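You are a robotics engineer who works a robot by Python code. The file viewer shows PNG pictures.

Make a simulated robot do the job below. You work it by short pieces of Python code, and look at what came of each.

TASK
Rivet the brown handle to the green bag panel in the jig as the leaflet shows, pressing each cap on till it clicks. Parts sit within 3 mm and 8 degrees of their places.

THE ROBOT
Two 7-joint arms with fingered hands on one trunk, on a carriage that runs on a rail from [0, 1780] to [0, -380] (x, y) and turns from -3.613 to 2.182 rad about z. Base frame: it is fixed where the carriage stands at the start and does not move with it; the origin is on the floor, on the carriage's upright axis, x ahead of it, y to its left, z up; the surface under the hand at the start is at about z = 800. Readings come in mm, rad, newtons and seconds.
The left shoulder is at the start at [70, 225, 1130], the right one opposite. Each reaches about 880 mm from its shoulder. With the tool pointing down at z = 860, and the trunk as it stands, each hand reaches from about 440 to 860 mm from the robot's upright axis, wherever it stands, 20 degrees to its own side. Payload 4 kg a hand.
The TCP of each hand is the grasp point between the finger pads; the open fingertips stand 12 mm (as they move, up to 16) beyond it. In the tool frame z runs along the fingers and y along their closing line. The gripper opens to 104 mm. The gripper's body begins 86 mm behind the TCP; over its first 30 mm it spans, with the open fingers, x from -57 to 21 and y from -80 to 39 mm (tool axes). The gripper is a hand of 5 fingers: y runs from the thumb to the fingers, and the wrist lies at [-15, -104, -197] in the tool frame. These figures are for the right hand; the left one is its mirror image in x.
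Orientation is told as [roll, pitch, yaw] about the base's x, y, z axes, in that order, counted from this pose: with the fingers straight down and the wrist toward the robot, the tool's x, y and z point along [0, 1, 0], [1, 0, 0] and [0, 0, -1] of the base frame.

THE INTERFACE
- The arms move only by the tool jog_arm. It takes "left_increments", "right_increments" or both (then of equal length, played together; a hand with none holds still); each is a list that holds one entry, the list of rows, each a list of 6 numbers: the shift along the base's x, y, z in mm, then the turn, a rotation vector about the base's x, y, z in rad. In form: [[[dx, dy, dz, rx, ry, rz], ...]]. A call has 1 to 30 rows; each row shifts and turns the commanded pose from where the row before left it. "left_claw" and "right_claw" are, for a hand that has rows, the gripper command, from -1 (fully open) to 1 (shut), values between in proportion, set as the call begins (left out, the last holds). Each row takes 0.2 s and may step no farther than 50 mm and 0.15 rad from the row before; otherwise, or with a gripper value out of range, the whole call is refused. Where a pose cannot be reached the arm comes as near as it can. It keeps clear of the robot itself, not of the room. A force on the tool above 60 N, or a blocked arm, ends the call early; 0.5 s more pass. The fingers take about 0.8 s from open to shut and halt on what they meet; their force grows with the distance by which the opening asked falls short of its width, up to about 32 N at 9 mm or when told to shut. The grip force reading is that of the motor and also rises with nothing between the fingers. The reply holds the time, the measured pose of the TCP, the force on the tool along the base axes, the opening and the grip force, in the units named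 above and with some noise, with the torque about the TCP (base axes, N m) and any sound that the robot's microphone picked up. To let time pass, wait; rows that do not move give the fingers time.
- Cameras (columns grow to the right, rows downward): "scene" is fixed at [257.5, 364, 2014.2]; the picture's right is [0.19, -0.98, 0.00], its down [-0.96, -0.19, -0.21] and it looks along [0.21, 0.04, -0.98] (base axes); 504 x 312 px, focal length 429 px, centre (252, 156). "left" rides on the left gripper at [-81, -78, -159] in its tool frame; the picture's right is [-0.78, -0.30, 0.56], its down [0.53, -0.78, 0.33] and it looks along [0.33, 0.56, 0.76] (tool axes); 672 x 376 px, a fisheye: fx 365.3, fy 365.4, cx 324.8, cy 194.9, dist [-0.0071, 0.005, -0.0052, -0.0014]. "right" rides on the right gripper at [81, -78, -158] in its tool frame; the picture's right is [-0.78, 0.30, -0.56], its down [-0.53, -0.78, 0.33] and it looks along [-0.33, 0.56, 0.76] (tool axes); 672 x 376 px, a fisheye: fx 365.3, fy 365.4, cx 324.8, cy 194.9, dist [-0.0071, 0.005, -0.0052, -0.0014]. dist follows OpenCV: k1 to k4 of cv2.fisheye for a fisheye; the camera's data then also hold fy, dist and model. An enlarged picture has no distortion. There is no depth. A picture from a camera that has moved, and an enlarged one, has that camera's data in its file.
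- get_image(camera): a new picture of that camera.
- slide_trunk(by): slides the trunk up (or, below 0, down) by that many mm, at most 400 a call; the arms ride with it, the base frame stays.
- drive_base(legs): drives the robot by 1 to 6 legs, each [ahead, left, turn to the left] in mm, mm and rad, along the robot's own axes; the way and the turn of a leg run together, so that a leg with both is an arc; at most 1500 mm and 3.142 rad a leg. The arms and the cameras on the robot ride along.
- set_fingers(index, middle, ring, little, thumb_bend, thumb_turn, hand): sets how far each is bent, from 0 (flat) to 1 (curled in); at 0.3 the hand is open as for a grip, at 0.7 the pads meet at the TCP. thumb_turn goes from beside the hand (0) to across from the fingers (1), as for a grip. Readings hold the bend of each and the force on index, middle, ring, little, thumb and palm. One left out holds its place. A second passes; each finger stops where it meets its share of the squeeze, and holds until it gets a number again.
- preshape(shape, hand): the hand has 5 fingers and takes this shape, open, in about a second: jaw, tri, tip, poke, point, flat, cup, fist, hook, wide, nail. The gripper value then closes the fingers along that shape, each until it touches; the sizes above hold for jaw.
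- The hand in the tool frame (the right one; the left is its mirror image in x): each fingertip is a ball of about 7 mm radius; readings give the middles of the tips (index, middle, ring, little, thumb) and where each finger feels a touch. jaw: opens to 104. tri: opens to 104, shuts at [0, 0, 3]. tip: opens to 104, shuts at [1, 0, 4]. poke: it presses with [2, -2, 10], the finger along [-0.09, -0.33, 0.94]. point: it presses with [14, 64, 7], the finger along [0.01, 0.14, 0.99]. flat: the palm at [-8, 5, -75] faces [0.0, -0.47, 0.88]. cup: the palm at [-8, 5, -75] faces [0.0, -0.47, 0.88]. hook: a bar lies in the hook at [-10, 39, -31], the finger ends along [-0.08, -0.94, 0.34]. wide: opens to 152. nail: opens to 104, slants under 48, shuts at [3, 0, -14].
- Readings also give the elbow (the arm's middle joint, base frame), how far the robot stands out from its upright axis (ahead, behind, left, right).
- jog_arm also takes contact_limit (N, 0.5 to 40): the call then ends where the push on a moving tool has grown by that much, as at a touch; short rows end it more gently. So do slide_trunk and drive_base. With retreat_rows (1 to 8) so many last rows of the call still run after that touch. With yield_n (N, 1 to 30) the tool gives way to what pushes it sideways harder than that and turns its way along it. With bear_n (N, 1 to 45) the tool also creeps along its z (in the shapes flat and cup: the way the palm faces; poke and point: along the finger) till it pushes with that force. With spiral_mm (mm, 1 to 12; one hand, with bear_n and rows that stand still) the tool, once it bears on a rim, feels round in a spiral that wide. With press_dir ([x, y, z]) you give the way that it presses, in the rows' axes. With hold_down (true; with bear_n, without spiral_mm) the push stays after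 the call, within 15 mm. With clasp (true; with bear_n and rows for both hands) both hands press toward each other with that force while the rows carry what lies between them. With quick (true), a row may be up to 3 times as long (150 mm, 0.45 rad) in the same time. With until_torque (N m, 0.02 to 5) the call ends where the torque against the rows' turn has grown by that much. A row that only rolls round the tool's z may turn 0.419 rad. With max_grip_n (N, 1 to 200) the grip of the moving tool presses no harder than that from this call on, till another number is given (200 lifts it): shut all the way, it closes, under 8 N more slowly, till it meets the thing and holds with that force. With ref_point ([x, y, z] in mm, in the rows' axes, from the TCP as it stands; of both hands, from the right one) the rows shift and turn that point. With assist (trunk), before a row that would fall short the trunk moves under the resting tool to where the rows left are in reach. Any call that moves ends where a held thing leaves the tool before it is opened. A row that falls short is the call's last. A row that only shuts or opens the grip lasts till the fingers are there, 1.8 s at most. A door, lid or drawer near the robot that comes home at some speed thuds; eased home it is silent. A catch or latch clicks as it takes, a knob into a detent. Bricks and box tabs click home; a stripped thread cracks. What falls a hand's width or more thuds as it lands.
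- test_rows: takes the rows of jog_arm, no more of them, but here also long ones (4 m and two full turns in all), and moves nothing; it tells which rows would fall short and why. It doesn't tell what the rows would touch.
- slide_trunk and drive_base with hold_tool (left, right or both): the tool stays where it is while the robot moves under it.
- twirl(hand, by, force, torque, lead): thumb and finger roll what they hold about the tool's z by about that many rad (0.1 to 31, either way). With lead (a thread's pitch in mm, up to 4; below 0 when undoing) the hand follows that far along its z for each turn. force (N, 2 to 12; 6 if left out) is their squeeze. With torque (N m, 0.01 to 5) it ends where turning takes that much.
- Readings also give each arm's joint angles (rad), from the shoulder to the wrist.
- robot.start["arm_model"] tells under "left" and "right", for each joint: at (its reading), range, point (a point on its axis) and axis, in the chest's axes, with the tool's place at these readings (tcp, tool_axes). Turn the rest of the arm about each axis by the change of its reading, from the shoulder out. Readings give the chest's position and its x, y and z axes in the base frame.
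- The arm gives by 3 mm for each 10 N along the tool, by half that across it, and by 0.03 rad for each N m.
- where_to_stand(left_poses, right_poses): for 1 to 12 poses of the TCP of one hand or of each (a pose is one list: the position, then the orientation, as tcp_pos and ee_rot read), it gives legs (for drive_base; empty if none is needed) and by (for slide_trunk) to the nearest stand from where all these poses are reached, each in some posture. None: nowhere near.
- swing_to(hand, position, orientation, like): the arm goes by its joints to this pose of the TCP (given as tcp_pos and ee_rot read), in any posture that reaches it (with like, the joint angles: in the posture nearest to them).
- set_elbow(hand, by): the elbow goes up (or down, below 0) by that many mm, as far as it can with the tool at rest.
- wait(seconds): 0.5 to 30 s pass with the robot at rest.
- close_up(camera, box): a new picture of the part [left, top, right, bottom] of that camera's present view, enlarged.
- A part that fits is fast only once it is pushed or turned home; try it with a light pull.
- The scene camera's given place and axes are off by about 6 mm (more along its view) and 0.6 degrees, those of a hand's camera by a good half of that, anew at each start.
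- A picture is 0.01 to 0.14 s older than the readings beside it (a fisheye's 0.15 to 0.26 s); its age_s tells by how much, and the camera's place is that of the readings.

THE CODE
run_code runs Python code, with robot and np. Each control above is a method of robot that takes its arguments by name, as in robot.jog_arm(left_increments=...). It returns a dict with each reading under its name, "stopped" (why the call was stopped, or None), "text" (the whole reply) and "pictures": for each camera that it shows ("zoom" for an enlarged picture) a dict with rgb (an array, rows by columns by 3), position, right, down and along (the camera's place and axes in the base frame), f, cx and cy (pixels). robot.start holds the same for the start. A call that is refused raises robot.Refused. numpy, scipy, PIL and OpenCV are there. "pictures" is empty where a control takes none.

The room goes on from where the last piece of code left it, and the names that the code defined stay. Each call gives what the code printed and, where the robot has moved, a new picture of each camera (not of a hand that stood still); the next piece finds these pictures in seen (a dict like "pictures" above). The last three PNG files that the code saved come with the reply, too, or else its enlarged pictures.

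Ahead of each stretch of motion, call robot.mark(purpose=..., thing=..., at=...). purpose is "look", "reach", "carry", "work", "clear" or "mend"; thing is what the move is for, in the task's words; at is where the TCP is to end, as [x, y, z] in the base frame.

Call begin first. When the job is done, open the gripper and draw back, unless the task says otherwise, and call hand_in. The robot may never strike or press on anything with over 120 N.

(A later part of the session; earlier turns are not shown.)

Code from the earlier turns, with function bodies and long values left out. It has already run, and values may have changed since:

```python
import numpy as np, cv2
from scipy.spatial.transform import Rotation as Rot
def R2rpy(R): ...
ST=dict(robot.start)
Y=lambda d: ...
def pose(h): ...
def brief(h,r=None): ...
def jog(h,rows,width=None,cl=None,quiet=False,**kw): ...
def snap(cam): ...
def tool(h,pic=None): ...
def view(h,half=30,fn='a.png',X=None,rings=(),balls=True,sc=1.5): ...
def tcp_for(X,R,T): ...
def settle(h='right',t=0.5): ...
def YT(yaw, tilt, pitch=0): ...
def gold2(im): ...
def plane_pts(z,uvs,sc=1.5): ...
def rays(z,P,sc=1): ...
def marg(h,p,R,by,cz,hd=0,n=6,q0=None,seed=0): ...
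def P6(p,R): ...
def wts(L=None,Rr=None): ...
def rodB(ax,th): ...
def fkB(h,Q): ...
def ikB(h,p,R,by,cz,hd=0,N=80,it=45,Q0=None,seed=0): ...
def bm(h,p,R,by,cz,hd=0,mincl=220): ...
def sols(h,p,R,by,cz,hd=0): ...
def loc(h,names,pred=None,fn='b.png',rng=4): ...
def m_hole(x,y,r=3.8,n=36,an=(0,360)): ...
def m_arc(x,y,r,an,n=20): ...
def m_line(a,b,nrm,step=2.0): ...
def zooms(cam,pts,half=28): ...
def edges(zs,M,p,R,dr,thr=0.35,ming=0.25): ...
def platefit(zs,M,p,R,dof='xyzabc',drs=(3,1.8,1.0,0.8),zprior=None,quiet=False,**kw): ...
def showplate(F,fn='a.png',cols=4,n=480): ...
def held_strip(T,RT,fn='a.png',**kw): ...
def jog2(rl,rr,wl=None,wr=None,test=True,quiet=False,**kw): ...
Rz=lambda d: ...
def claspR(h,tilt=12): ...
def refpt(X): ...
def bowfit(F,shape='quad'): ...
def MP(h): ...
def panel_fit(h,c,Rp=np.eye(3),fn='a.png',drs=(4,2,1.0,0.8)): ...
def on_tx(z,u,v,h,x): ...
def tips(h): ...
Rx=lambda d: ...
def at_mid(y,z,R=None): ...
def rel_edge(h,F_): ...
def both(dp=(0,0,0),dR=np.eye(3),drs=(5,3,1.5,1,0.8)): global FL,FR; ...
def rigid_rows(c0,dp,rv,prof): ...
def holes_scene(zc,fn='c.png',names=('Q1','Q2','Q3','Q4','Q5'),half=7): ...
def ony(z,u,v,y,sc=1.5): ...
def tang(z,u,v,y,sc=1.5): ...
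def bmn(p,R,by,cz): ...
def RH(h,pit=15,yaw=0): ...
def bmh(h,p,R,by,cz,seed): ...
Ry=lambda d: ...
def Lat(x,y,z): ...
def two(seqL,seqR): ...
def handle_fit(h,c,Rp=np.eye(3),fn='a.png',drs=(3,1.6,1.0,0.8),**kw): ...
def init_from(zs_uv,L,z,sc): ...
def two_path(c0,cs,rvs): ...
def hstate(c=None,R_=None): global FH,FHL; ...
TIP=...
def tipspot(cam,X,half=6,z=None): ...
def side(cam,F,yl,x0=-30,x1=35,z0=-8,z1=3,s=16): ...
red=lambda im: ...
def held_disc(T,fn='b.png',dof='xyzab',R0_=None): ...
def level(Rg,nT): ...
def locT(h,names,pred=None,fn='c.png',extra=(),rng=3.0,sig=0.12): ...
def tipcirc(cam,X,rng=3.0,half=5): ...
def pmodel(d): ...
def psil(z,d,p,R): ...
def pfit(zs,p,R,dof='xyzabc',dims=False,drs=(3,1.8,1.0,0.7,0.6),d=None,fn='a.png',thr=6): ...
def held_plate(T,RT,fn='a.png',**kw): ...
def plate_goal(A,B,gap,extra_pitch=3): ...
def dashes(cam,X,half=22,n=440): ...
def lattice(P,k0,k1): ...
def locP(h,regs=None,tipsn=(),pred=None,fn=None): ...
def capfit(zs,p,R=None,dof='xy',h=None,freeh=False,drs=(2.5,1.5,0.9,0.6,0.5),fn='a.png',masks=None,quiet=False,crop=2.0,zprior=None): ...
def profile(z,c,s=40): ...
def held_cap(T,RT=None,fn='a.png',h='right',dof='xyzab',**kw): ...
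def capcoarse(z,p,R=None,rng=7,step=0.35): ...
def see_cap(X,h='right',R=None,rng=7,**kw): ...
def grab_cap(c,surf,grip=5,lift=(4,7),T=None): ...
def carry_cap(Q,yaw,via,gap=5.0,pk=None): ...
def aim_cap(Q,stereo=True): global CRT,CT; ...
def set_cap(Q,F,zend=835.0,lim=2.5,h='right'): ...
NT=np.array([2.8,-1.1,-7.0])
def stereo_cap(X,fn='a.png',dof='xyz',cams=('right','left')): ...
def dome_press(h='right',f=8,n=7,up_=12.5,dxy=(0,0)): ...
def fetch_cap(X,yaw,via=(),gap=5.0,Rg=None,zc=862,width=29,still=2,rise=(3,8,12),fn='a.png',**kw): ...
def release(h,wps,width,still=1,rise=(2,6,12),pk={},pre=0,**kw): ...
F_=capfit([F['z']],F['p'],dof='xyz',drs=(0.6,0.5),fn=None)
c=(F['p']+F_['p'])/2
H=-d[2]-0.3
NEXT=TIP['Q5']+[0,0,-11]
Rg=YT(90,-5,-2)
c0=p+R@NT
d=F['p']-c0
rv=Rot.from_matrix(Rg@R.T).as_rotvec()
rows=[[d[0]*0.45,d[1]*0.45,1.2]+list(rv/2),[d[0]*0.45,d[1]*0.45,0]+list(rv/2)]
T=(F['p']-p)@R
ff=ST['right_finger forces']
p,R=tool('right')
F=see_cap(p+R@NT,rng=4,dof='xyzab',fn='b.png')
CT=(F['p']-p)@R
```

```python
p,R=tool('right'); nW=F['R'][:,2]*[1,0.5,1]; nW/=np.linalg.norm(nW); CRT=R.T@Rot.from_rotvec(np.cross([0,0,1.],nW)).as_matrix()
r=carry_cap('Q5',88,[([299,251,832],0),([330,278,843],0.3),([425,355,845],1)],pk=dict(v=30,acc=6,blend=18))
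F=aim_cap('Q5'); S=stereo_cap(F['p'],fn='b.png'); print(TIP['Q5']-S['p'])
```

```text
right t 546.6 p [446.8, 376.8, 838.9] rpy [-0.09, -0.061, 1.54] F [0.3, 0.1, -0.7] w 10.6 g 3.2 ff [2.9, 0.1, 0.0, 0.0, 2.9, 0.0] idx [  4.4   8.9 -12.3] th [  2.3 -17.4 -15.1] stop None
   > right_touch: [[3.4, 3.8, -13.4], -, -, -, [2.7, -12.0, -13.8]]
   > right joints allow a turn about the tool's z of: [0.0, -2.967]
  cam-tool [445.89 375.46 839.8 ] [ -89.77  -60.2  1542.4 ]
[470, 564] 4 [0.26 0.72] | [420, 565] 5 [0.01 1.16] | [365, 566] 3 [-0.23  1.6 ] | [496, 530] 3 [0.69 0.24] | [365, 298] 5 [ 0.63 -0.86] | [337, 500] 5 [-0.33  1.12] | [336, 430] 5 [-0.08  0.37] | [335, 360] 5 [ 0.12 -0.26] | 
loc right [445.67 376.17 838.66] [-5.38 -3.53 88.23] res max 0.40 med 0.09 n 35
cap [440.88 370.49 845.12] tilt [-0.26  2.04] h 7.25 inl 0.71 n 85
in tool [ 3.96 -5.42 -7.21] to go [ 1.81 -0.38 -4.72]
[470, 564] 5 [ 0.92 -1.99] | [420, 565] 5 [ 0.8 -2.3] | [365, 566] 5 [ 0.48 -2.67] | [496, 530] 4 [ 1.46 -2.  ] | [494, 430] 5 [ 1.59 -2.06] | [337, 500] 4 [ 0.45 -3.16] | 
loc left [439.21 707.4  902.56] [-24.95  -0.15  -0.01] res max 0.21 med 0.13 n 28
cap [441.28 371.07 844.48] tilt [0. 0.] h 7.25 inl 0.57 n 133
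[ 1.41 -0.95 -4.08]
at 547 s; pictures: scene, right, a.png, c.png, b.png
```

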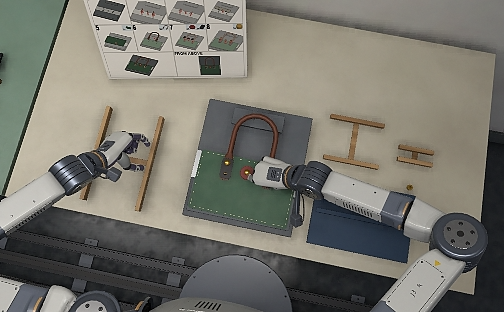

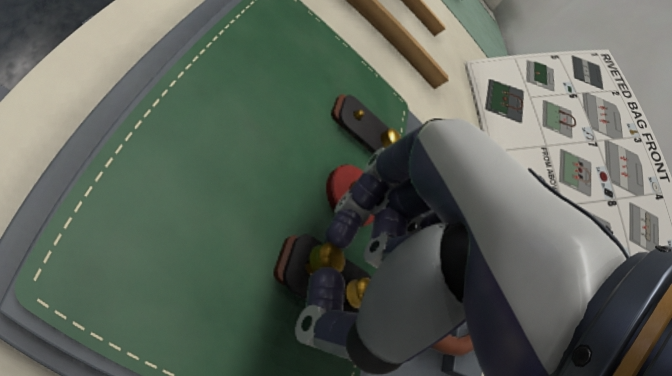

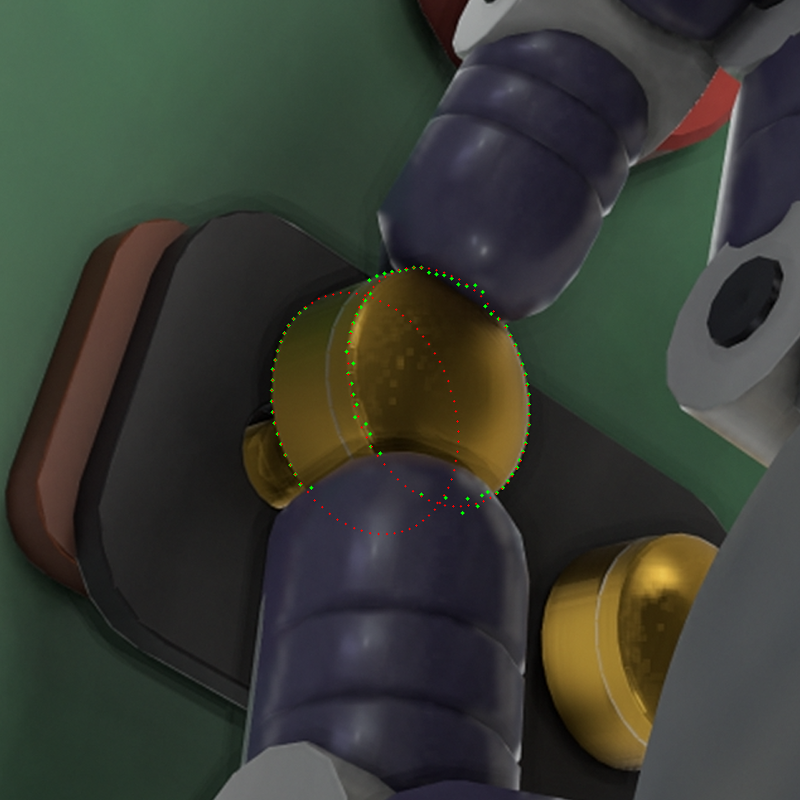

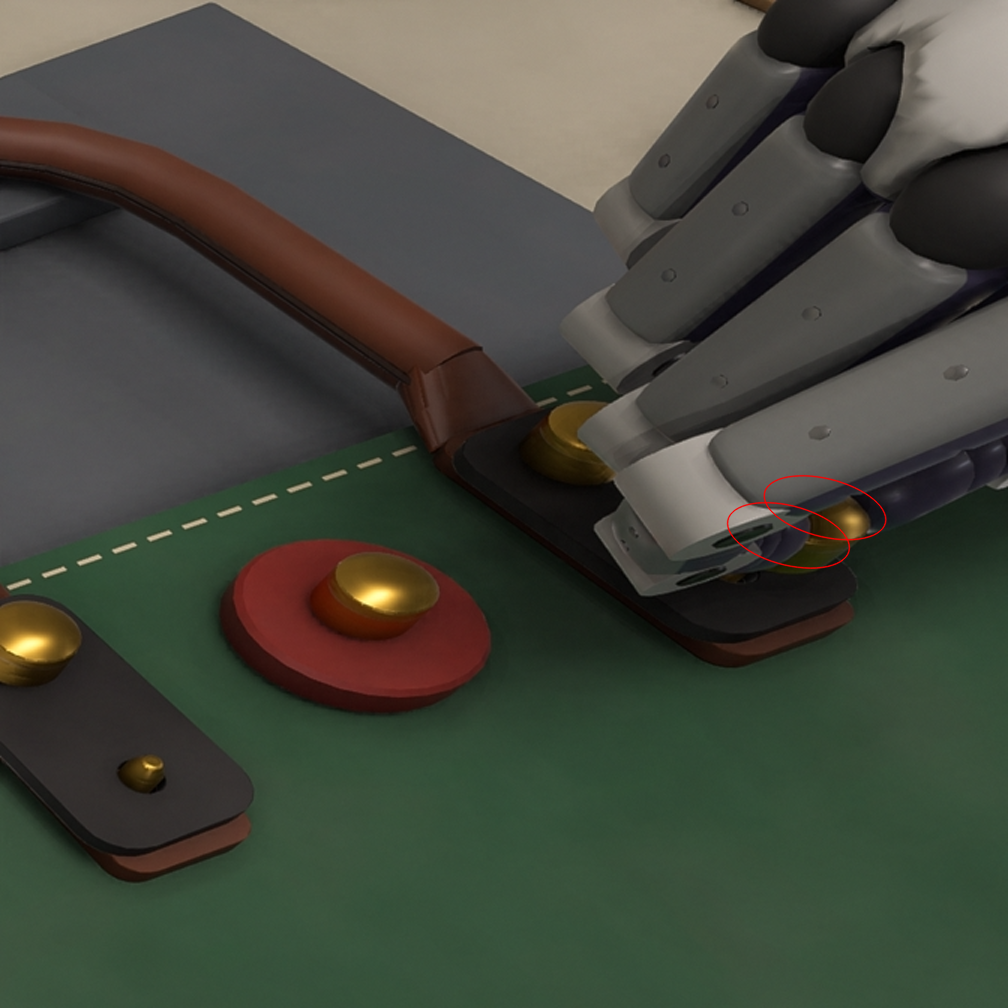

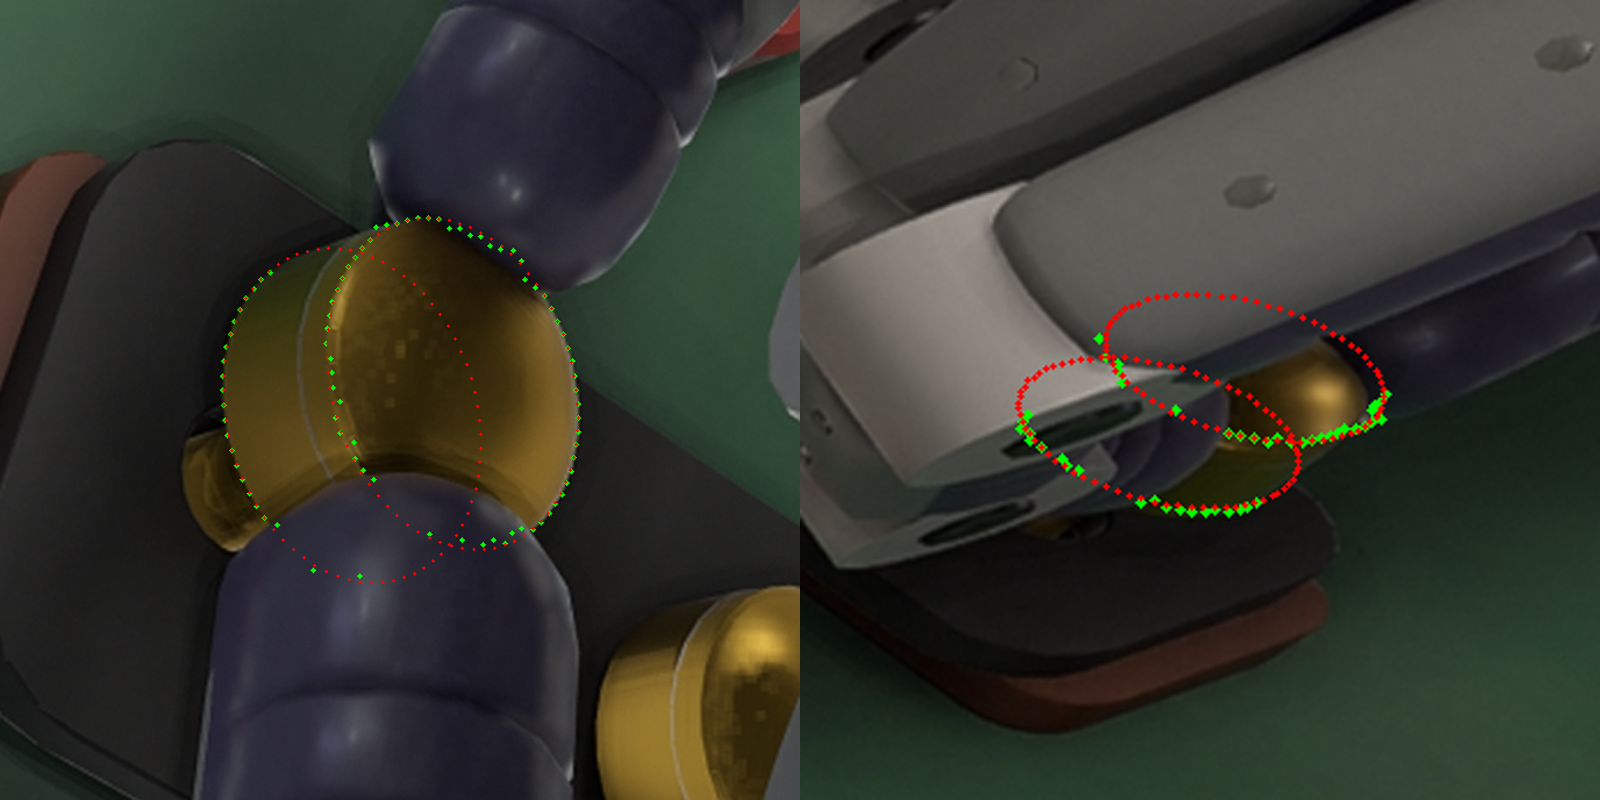

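```python
r=set_cap('Q5',S,zend=834.9); print(ST['right_mean force']); heard='heard' in r['text'] or 'heard' in ST['text']
p,R=locP('right'); locP('left'); F=see_cap(p+R@CT,rng=2.5,fn=None); S=stereo_cap(F['p'],fn='b.png'); print((S['p']-p)@R,TIP['Q5']-S['p'],heard)
```

```text
right t 549.5 p [448.0, 375.0, 831.5] rpy [-0.091, -0.062, 1.541] F [-0.6, 0.2, 1.7] w 10.8 g 2.9 ff [3.7, 0.0, 0.0, 0.1, 3.7, 0.1] idx [  4.4   8.9 -12.3] th [  2.3 -17.4 -15.1] stop stopped in row 8 (right hand): the force on the tool changed by as much as was asked; the commanded pose now lies on the row's line, as far along as the tool got
   > right_touch: [[3.6, 3.9, -11.5], -, -, -, [3.0, -11.5, -12.1]]
   > right joints allow a turn about the tool's z of: [0.0, -2.967]
   > stopped in row 8 (right hand): the force on the tool changed by as much as was asked; the commanded pose now lies on the row's line, as far along as the tool got
[0.03, -0.2, 1.0]
[470, 564] 5 [-0.59 -2.1 ] | [420, 565] 5 [-0.24 -1.54] | [496, 530] 4 [-0.2  -2.37] | [492, 330] 1 [ 0.6  -1.23] | [365, 298] 5 [ 0.76 -1.58] | [337, 500] 5 [-0.03 -0.89] | [336, 430] 4 [ 0.19 -1.15] | [335, 360] 5 [ 0.43 -1.42] | 
loc right [446.84 375.48 830.59] [-5.35 -3.55 88.24] res max 0.41 med 0.12 n 34
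[470, 564] 5 [ 0.98 -1.97] | [420, 565] 5 [ 0.82 -2.29] | [365, 566] 5 [ 0.51 -2.66] | [496, 530] 4 [ 1.51 -1.99] | [494, 430] 5 [ 1.64 -2.08] | [337, 500] 4 [ 0.47 -3.16] | 
loc left [439.09 707.32 902.7 ] [-24.93  -0.18  -0.02] res max 0.22 med 0.12 n 28
cap [442.59 370.51 837.05] tilt [0. 0.] h 7.25 inl 0.71 n 87
cap [442.67 370.62 836.93] tilt [0. 0.] h 7.25 inl 0.65 n 129
[ 3.38 -4.58 -6.98] [ 0.02 -0.5   3.47] False
at 550 s; pictures: scene, right, b.png
```

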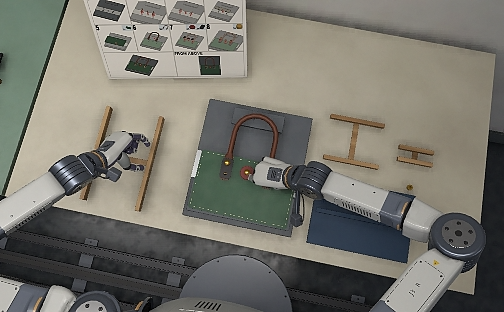

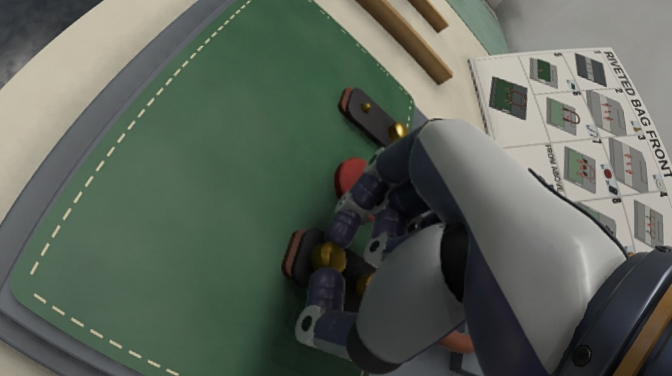

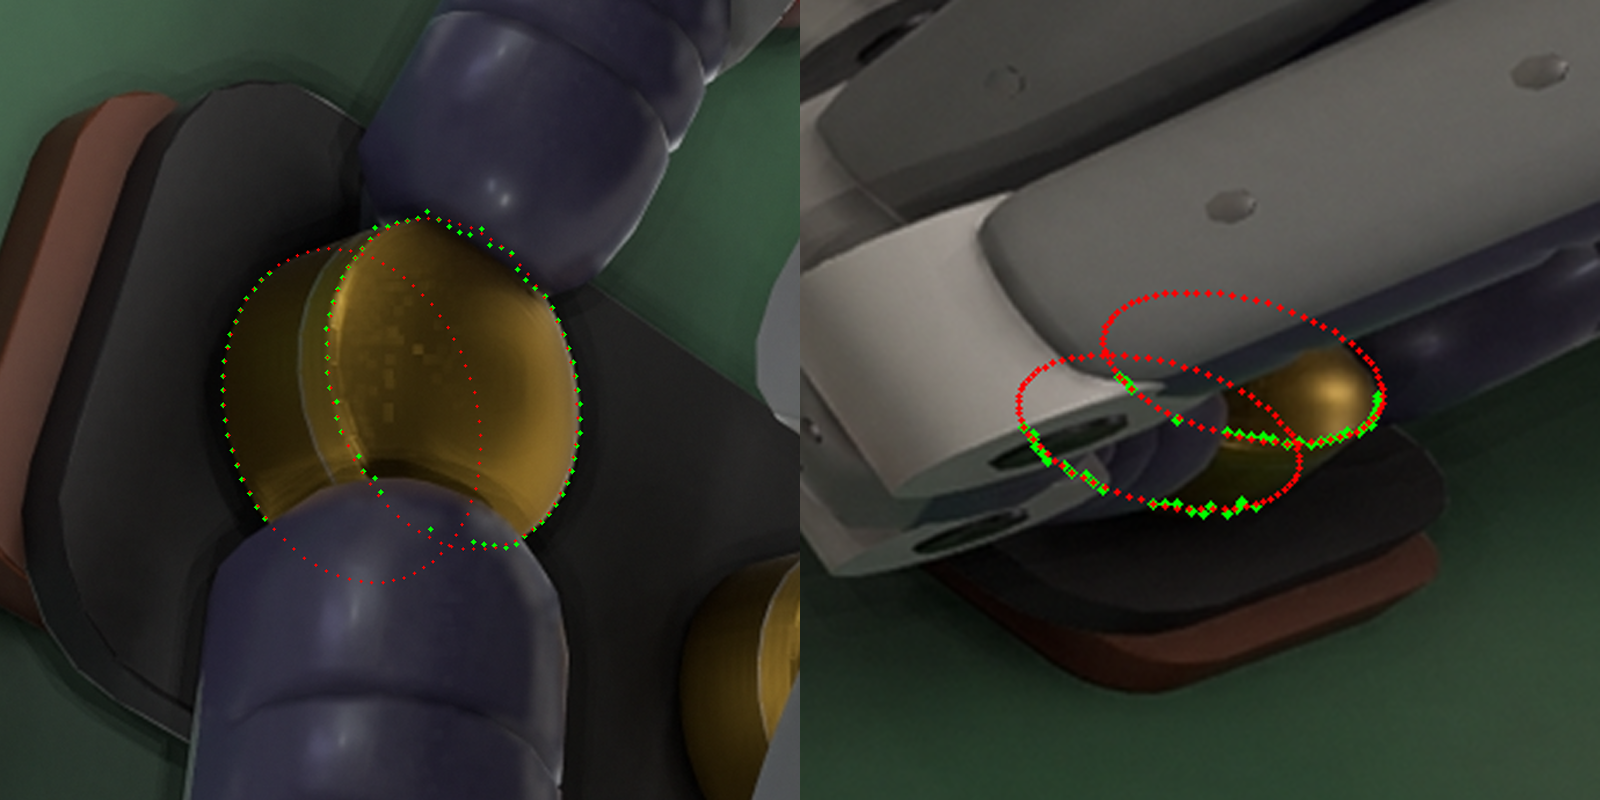

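```python
def dome_press(c,h='right',f=8,n=7,up_=13.5,yaw=None,width=27):
    p,R=tool(h); sx=1 if h=='right' else -1; c0=p+R@[3.3*sx,-1.6,-7.5]; d=np.array(c)-c0
    yaw=np.degrees(R2rpy(R))[2] if yaw is None else yaw; rv=Rot.from_matrix(Y(yaw)@R.T).as_rotvec()
    rows=[[0]*6,[d[0]*.6,d[1]*.6,0,0,0,0],[d[0]*.4,d[1]*.4,up_*0.3]+list(rv*0.2),[0,0,up_*0.45]+list(rv*0.45),[0,0,up_*0.25]+list(rv*0.35)]
    jog(h,rows,width=width,quiet=True,ref_point=[float(x) for x in c0-p])
    robot.mark(purpose='work',thing='cap',at=[float(x) for x in p+[d[0],d[1],8]])
    return jog(h,[[0]*6]*n,cl=1,max_grip_n=6,bear_n=f)
r=dome_press([442.7,370.3,837]); snap('right'); snap('left'); locP('left')
view('left',half=40,fn='c.png',X=[455,420,840],balls=False); view('right',half=25,fn='a.png',X=TIP['Q5']+[0,0,3])
```

```text
right t 555.2 p [447.7, 370.4, 837.3] rpy [0.006, -0.006, 1.539] F [0.5, -0.1, 6.2] w 0.3 g 5.3 ff [0.1, 0.0, 0.0, 0.1, 0.0, 0.0] idx [  5.5   2.9 -14.3] th [  2.9  -7.  -15.9] stop None
   > left_mean force: [-0.09, -0.01, -0.07]
   > right_mean force: [0.24, 0.03, 4.82]
   > right joints allow a turn about the tool's z of: [0.0, -2.793]
   > heard: snap
[470, 564] 5 [-1.39 -1.03] | [420, 565] 4 [-1.31 -1.38] | [365, 566] 4 [-1.48 -1.74] | [496, 530] 4 [-0.92 -1.01] | [494, 430] 5 [-0.92 -0.8 ] | [337, 500] 4 [-1.49 -2.16] | 
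loc left [438.83 707.43 902.67] [-24.96  -0.17  -0.02] res max 0.25 med 0.13 n 26
at 555 s; pictures: scene, right, c.png, a.png
```

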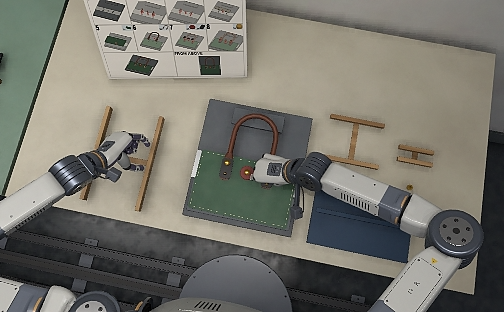

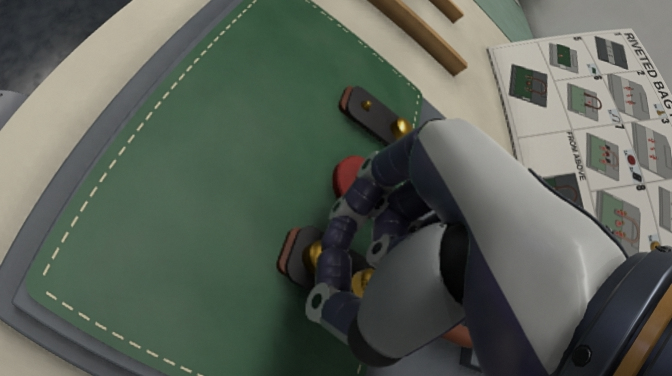

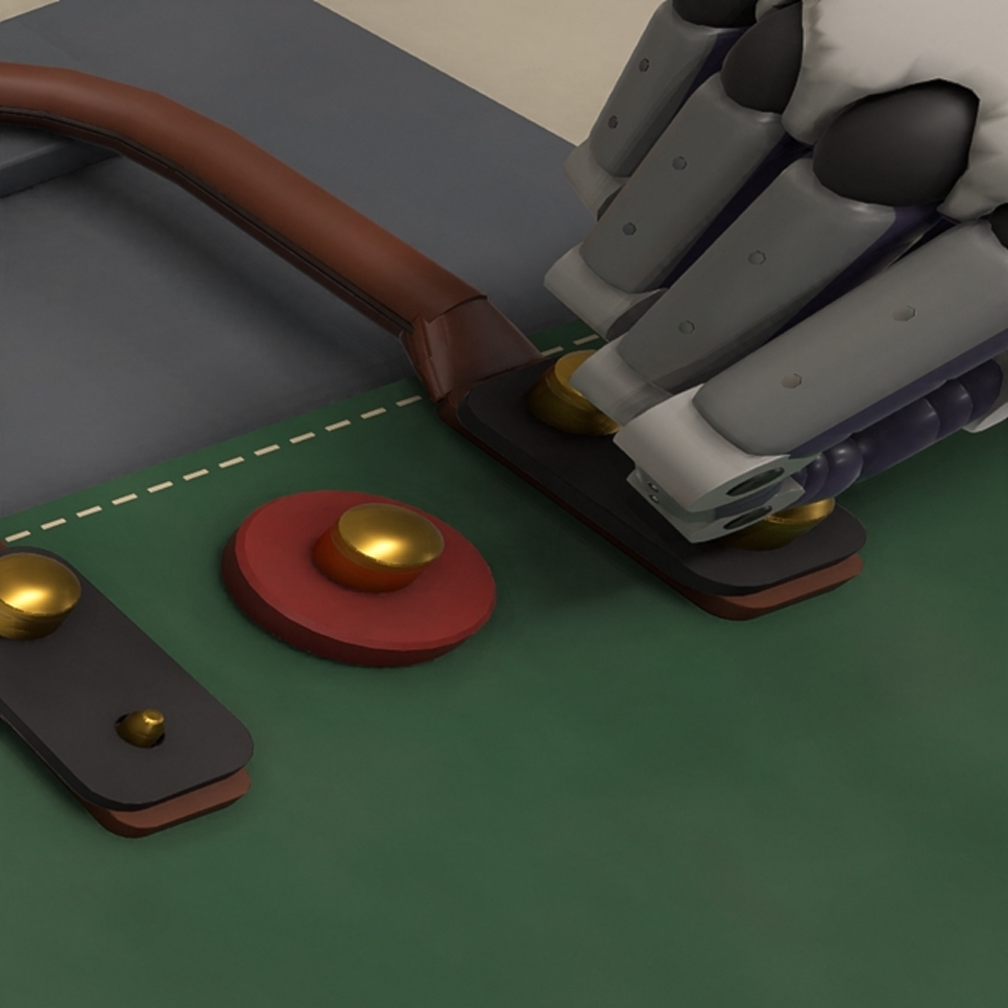

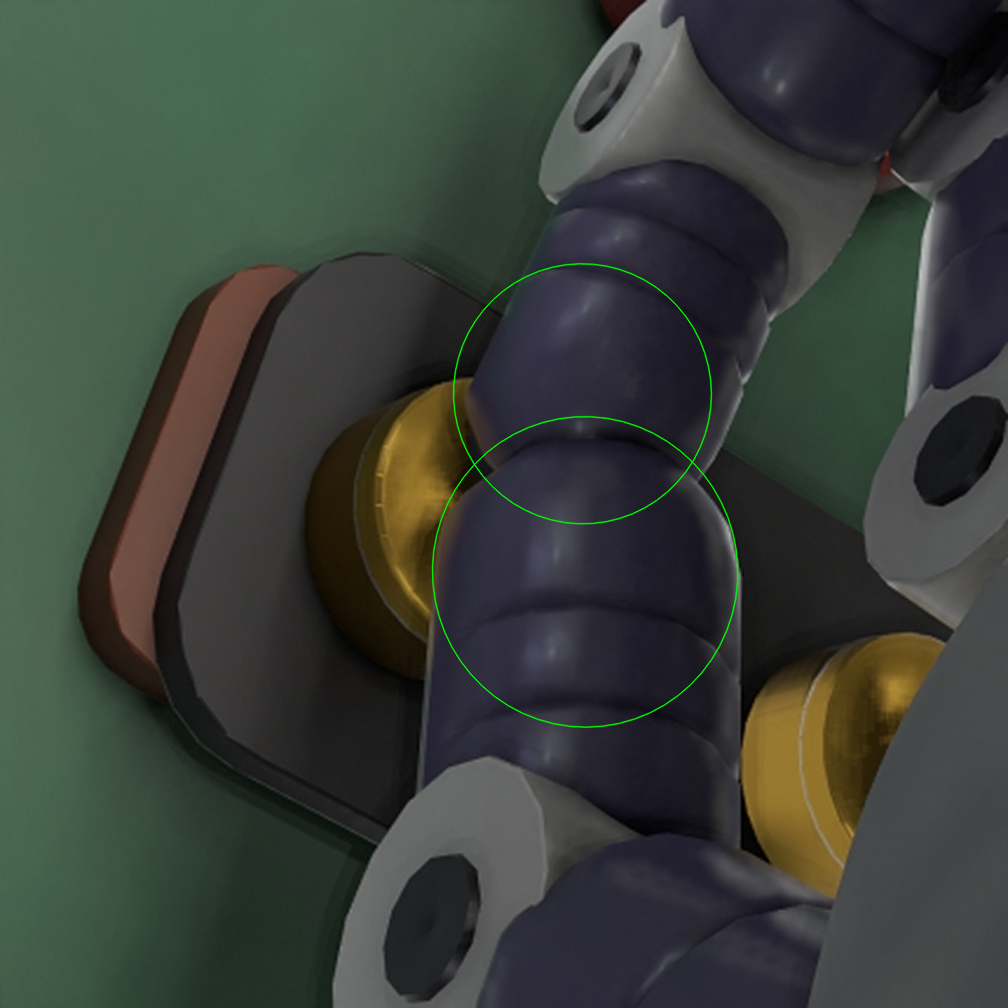

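```python
def frame(u,phi):
    u=np.array(u,float); e1=np.cross(u,[0,0,1.]); e1/=np.linalg.norm(e1); e2=np.cross(e1,u); y=np.cos(np.radians(phi))*e1+np.sin(np.radians(phi))*e2
    return y
def hand_R(z,y): return np.c_[np.cross(y,z),y,z]
def follow(h,q,poses,step=0.25):
    out=[]; p,R=poses[0]
    for p1,R1 in poses[1:]:
        rv=Rot.from_matrix(R1@R.T).as_rotvec(); n=int(max(np.linalg.norm(rv)/step,np.linalg.norm(np.array(p1)-p)/90))+1
        for i in range(1,n+1):
            Q,mg,cl,P=ikB(h,np.array(p)+(np.array(p1)-p)*i/n,Rot.from_rotvec(rv*i/n).as_matrix()@R,397,1193,Q0=[q],it=12)
            if not len(Q): return None
            q=Q[0]
        out.append((q,mg[0],cl[0],P[0])); p,R=np.array(p1),R1
    return out
qR=np.array(ST['right_joint angles']); qL=np.array(ST['left_joint angles'])
oR=follow('right',qR,[pose('right'),([515,-31,795],Y(60))]); qP=oR[-1][0]; print(qP,oR[-1][1])
import itertools,time; t0=time.time(); res=[]
for (cx,cy),a,e,phi in itertools.product([(450,270),(520,300)],(75,90,105),(0,20),(-90,-60,-45,-30,0,30,45)):
    u=np.array([np.cos(np.radians(a))*np.cos(np.radians(e)),np.sin(np.radians(a))*np.cos(np.radians(e)),np.sin(np.radians(e))]); c=np.array([cx,cy,950.])
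    RR_=hand_R(u,frame(u,phi)); o=follow('right',qP,[(np.array([515,-31,830.]),Y(60)),(c+14*u,RR_)],0.35)
    if o is None: continue
    for dphi in(90,-90):
        if abs(phi+dphi)>100: continue
        RL=hand_R(-u,frame(u,phi+dphi)); ol=follow('left',qL,[pose('left'),(c-14*u,RL)],0.35)
        if ol is None: continue
        res.append((min(o[-1][1],ol[-1][1]),cx,cy,a,e,phi,phi+dphi,o[-1][1],ol[-1][1],o[-1][3][3:6,2].min(),ol[-1][3][3:6,2].min(),o[-1][2],ol[-1][2]))
    if time.time()-t0>100: print('cut'); break
res.sort(reverse=True)
for r_ in res[:25]: print(np.round(r_,2).tolist())
```

```text
[ 1.01  1.23 -1.43  1.33  2.17 -0.86 -1.32] 0.6912003572136549
[0.74, 520.0, 300.0, 90.0, 0.0, -90.0, 0.0, 0.74, 0.76, 1054.47, 910.77, 543.43, 388.61]
[0.66, 520.0, 300.0, 75.0, 20.0, -90.0, 0.0, 0.66, 0.78, 985.51, 998.5, 511.85, 462.61]
[0.65, 520.0, 300.0, 90.0, 20.0, -30.0, 60.0, 0.65, 0.84, 920.29, 920.56, 449.48, 439.74]
[0.64, 520.0, 300.0, 105.0, 0.0, -90.0, 0.0, 0.64, 0.65, 1054.47, 874.25, 548.77, 318.29]
[0.63, 520.0, 300.0, 90.0, 20.0, -45.0, 45.0, 0.63, 0.87, 946.78, 933.23, 481.91, 430.26]
[0.63, 520.0, 300.0, 90.0, 20.0, -60.0, 30.0, 0.63, 0.78, 965.3, 943.22, 501.79, 423.45]
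[0.63, 520.0, 300.0, 90.0, 0.0, -60.0, 30.0, 0.63, 0.7, 1032.97, 879.19, 522.75, 370.09]
[0.62, 520.0, 300.0, 90.0, 20.0, 0.0, 90.0, 0.62, 0.78, 857.98, 914.48, 342.7, 458.59]
[0.62, 520.0, 300.0, 75.0, 20.0, 0.0, 90.0, 0.62, 0.66, 850.79, 914.48, 300.82, 473.19]
[0.62, 520.0, 300.0, 75.0, 20.0, 0.0, -90.0, 0.62, 0.64, 850.79, 1103.27, 300.82, 491.87]
[0.61, 520.0, 300.0, 75.0, 0.0, 30.0, -60.0, 0.61, 0.88, 858.71, 1032.94, 327.64, 485.01]
[0.6, 520.0, 300.0, 75.0, 0.0, -90.0, 0.0, 0.6, 0.79, 1054.47, 934.93, 521.65, 469.56]
[0.6, 450.0, 270.0, 90.0, 20.0, 0.0, 90.0, 0.6, 0.75, 862.29, 913.23, 343.49, 408.71]
[0.59, 520.0, 300.0, 90.0, 0.0, -45.0, 45.0, 0.59, 0.65, 1013.26, 865.47, 512.05, 363.81]
[0.58, 520.0, 300.0, 90.0, 0.0, -30.0, 60.0, 0.59, 0.58, 989.24, 851.99, 501.9, 352.86]
[0.58, 520.0, 300.0, 75.0, 20.0, -30.0, 60.0, 0.58, 0.72, 924.21, 920.55, 430.91, 498.47]
[0.58, 520.0, 300.0, 75.0, 20.0, -60.0, 30.0, 0.58, 0.74, 965.3, 951.3, 480.9, 488.23]
[0.57, 520.0, 300.0, 105.0, 20.0, -30.0, 60.0, 0.57, 0.69, 924.21, 886.12, 461.12, 361.32]
[0.56, 520.0, 300.0, 75.0, 20.0, -45.0, 45.0, 0.56, 0.7, 946.78, 933.22, 460.67, 496.52]
[0.56, 450.0, 270.0, 75.0, 0.0, 30.0, -60.0, 0.56, 0.66, 865.06, 1021.14, 327.81, 433.18]
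[0.55, 520.0, 300.0, 90.0, 20.0, -90.0, 0.0, 0.55, 0.63, 985.5, 973.1, 524.34, 412.37]
[0.55, 450.0, 270.0, 105.0, 0.0, -90.0, 0.0, 0.64, 0.55, 1054.47, 860.41, 546.45, 264.1]
[0.55, 520.0, 300.0, 75.0, 0.0, 45.0, -45.0, 0.55, 0.83, 847.58, 1013.21, 300.48, 475.37]
[0.55, 520.0, 300.0, 105.0, 20.0, -45.0, 45.0, 0.55, 0.74, 946.78, 900.91, 492.4, 372.15]
[0.55, 520.0, 300.0, 90.0, 0.0, 30.0, -60.0, 0.56, 0.55, 867.39, 1009.04, 363.74, 446.85]
at 555 s; pictures: none, as the robot has not moved
```

```python
UPS=np.diag([1.,-1,-1]); HC=9.6
X=np.array([515,-30.6,800.]); Rg=Y(68); g=tcp_for(X+[0,0,6],Rg,NT); p,R=locP('right')
robot.mark(purpose='reach',thing='cap',at=[float(x) for x in g-[0,0,6]])
r=release('right',[(np.r_[p[:2]+[2,-14],858],None),(np.r_[g[:2]+[-2,8],840],Rg),(g,Rg)],29,still=0,rise=(1,8),pre=5,pk=dict(v=48,acc=12,blend=22))
F=see_cap(X+[0,0,HC],R=UPS); p,R=tool('right'); F_=capfit([F['z']],F['p'],UPS,dof='xyzab',drs=(0.6,0.5),fn='b.png'); print('in tool',(F['p']-p)@R,(F_['p']-p)@R)
snap('left'); view('left',half=60,fn='c.png',X=[458,430,840],balls=False)
```

```text
[470, 564] 4 [ 0.05 -1.39] | [420, 565] 5 [-0.13 -1.06] | [496, 530] 4 [ 0.52 -1.71] | [492, 330] 1 [ 1.08 -2.08] | [365, 298] 5 [ 0.26 -2.35] | [337, 500] 5 [-0.43 -1.01] | [336, 430] 4 [-0.24 -1.46] | [335, 360] 5 [-0.09 -1.91] | 
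loc right [446.32 372.03 837.06] [ 0.11 -0.4  88.06] res max 0.38 med 0.10 n 33
right t 558.6 p [518.9, -33.0, 801.5] rpy [0.0, 0.005, 1.19] F [0.7, 0.2, -0.9] w 29.3 g 0.1 ff [0.0, 0.1, 0.0, 0.0, 0.0, 0.0] idx [  2.5  22.  -14.4] th [  2.7 -22.2 -14.6] stop None
   > right joints allow a turn about the tool's z of: [0.524, -1.92]
  cam-tool [517.33 -32.65 800.89] [  -0.18    5.48 1191.5 ]
cap [513.71 -31.18 809.6 ] tilt [0. 0.] h 7.25 inl 0.79 n 99
cap [513.6  -31.23 809.84] tilt [-1.26 -0.16] h 7.25 inl 0.94 n 100
in tool [ 3.9  -0.02 -8.71] [ 3.98 -0.11 -8.95]
at 559 s; pictures: scene, right, a.png, b.png, c.png
```

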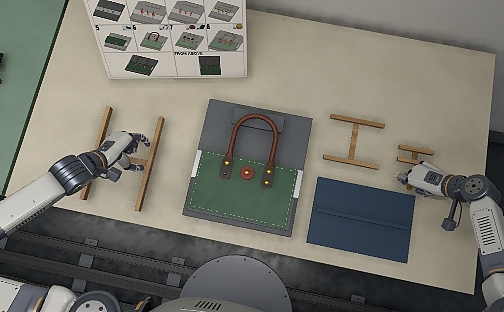

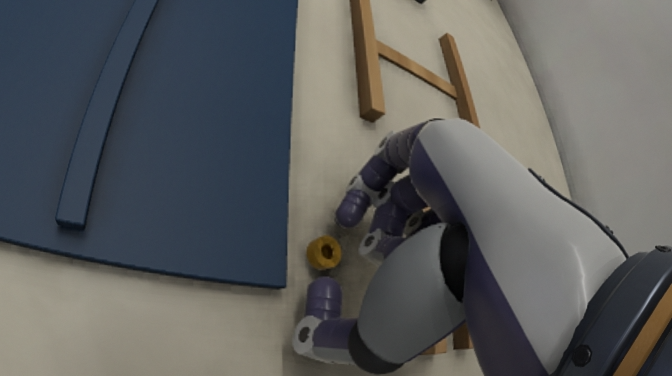

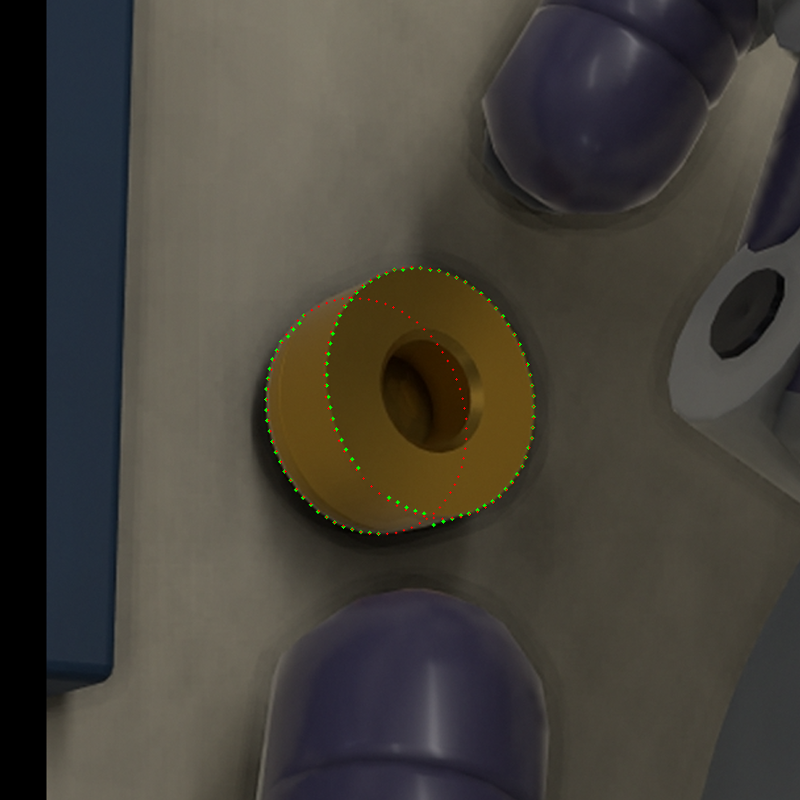

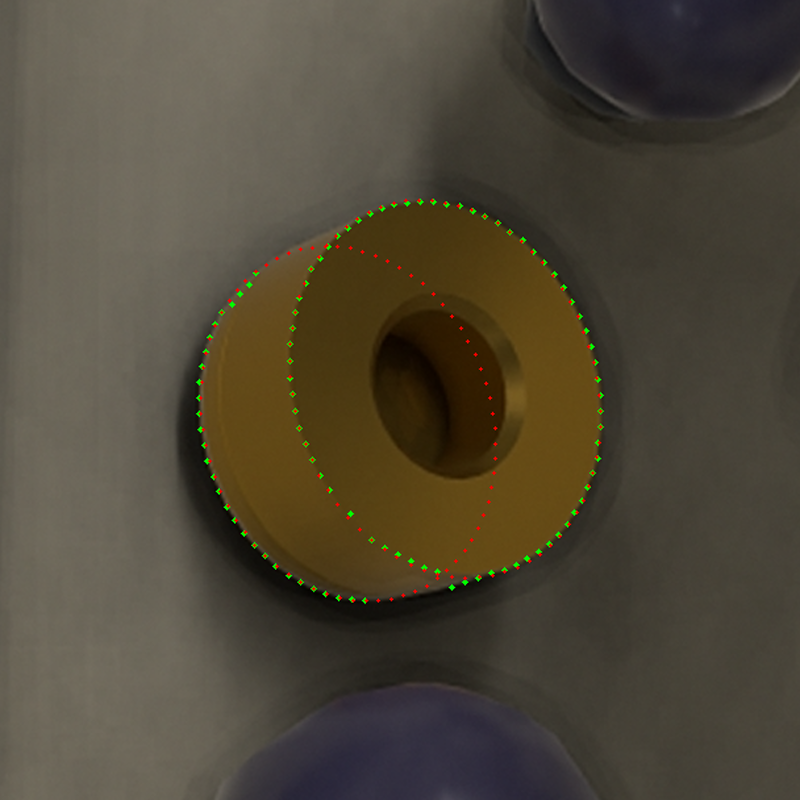

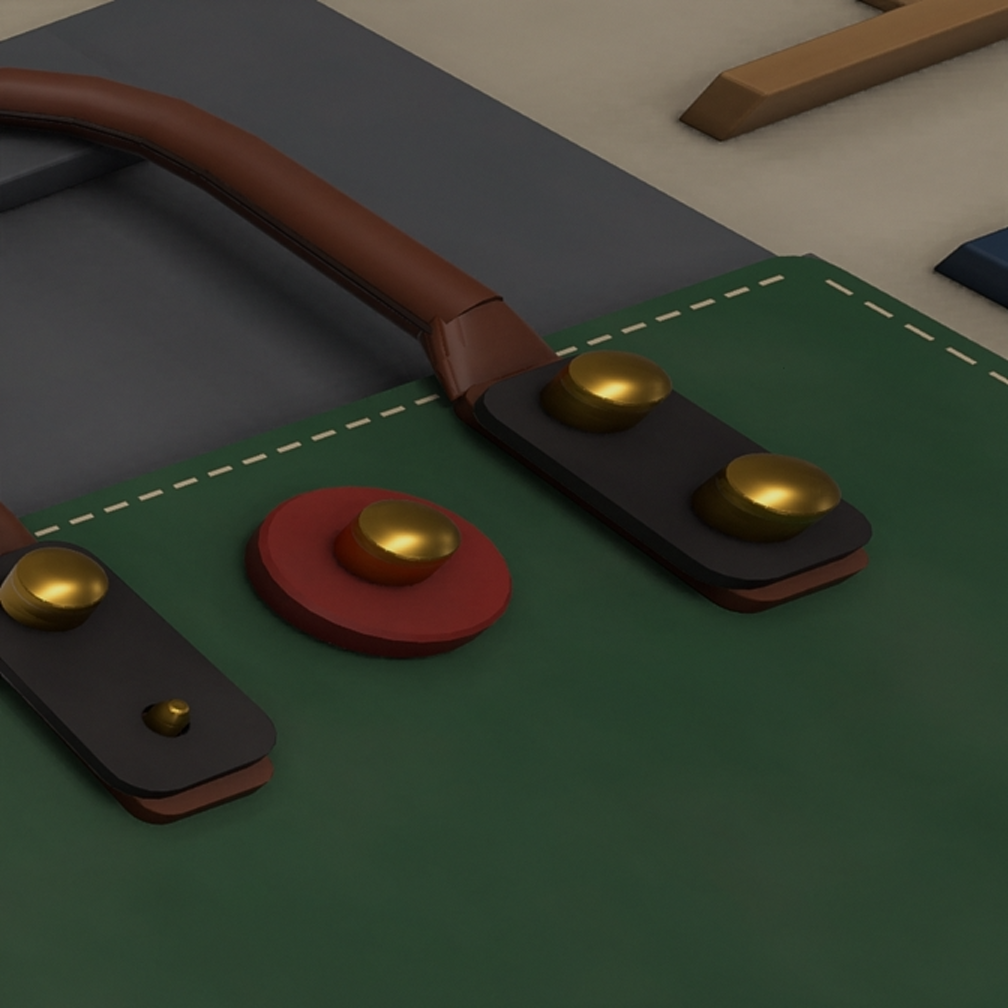

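```python
print(ST['time_s']); assert ST['time_s']<560
NEXT=np.array([500,270,925.])
grab_cap((F['p']+F_['p'])/2,800.1,grip=5.5)
p,R=tool('right'); F=see_cap(p+R@[2.8,-1.5,-16.5],R=UPS,rng=4,dof='xyzab',fn='b.png'); CT=(F['p']-p)@R; CRT=R.T@F['R']; print(CT,np.degrees(CRT[:2,2]))
```

```text
559.1
to go [-0.67  1.39 -7.79]
right t 560.8 p [519.0, -31.0, 792.9] rpy [0.0, 0.004, 1.19] F [-0.7, 1.3, 2.4] w 29.6 g 0.0 ff [2.6, 0.0, 0.0, 0.1, 0.1, 0.0] idx [  2.5  22.  -14.4] th [  2.7 -22.2 -14.6] stop None
   > left_mean force: [0.39, -0.1, 0.21]
   > right_mean force: [0.11, 0.45, 1.81]
   > right_touch: [[5.8, 18.8, -7.4], -, -, -, -]
   > right joints allow a turn about the tool's z of: [0.524, -1.92]
right t 562.2 p [519.4, -30.8, 793.1] rpy [0.0, 0.004, 1.19] F [0.3, 1.5, 3.3] w 15.3 g 0.1 ff [3.9, 0.0, 0.0, 0.0, 0.2, 0.1] idx [  3.6   9.7 -14.1] th [  2.8 -20.  -15.1] stop None
   > left_mean force: [0.21, -0.16, -0.03]
   > right_mean force: [0.61, 1.02, 3.37]
   > right_touch: [[5.8, 11.1, -7.9], -, -, -, [1.3, -14.4, -14.6]]
   > right joints allow a turn about the tool's z of: [0.524, -1.92]
Traceback (most recent call last):
  File "code257", line 3, in <module>
    grab_cap((F['p']+F_['p'])/2,800.1,grip=5.5)
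    ~~~~~~~~^^^^^^^^^^^^^^^^^^^^^^^^^^^^^^^^^^^
  File "code224", line 9, in grab_cap
    ff=ST['right_finger forces']; assert ff[0]>1.5 and ff[4]>1.5 and ST['right_width']>8
                                         ^^^^^^^^^^^^^^^^^^^^^^^^^^^^^^^^^^^^^^^^^^^^^^^
AssertionError
at 562 s; pictures: scene, right
```

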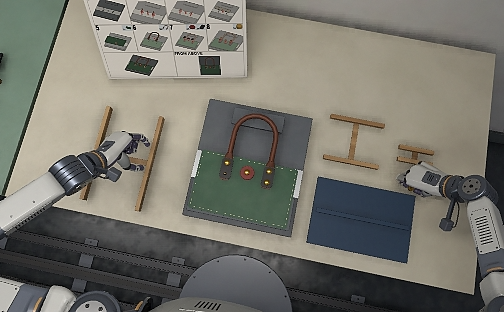

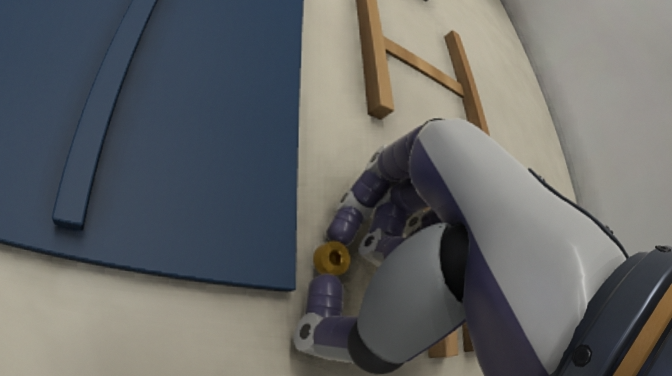

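```python
r=jog('right',[[0]*6]*3,cl=1,max_grip_n=5.5); snap('right')
p,R=tool('right'); F=see_cap(p+R@[2.8,-4,-16.5],R=UPS,rng=4,dof='xyzab',fn='b.png'); CT=(F['p']-p)@R; CRT=R.T@F['R']; print(CT,np.degrees(CRT[:2,2]))
```

```text
right t 563.3 p [519.0, -31.1, 795.1] rpy [-0.002, 0.004, 1.19] F [-0.4, -0.4, 5.1] w 10.1 g 4.6 ff [7.1, 0.1, 0.0, 0.0, 8.3, 0.0] idx [  3.8   7.9 -14.4] th [  2.2 -17.4 -14.6] stop None
   > left_mean force: [0.09, 0.43, -0.01]
   > right_mean force: [0.44, -0.24, 4.02]
   > right_touch: [[3.6, 4.0, -11.8], -, -, -, [2.5, -11.2, -11.9]]
   > right joints allow a turn about the tool's z of: [0.524, -1.92]
cap [513.27 -34.44 809.36] tilt [-1.63 -0.81] h 7.25 inl 0.82 n 78
[  3.79  -5.16 -16.64] [ 1.26 -1.09]
at 563 s; pictures: scene, right, b.png
```

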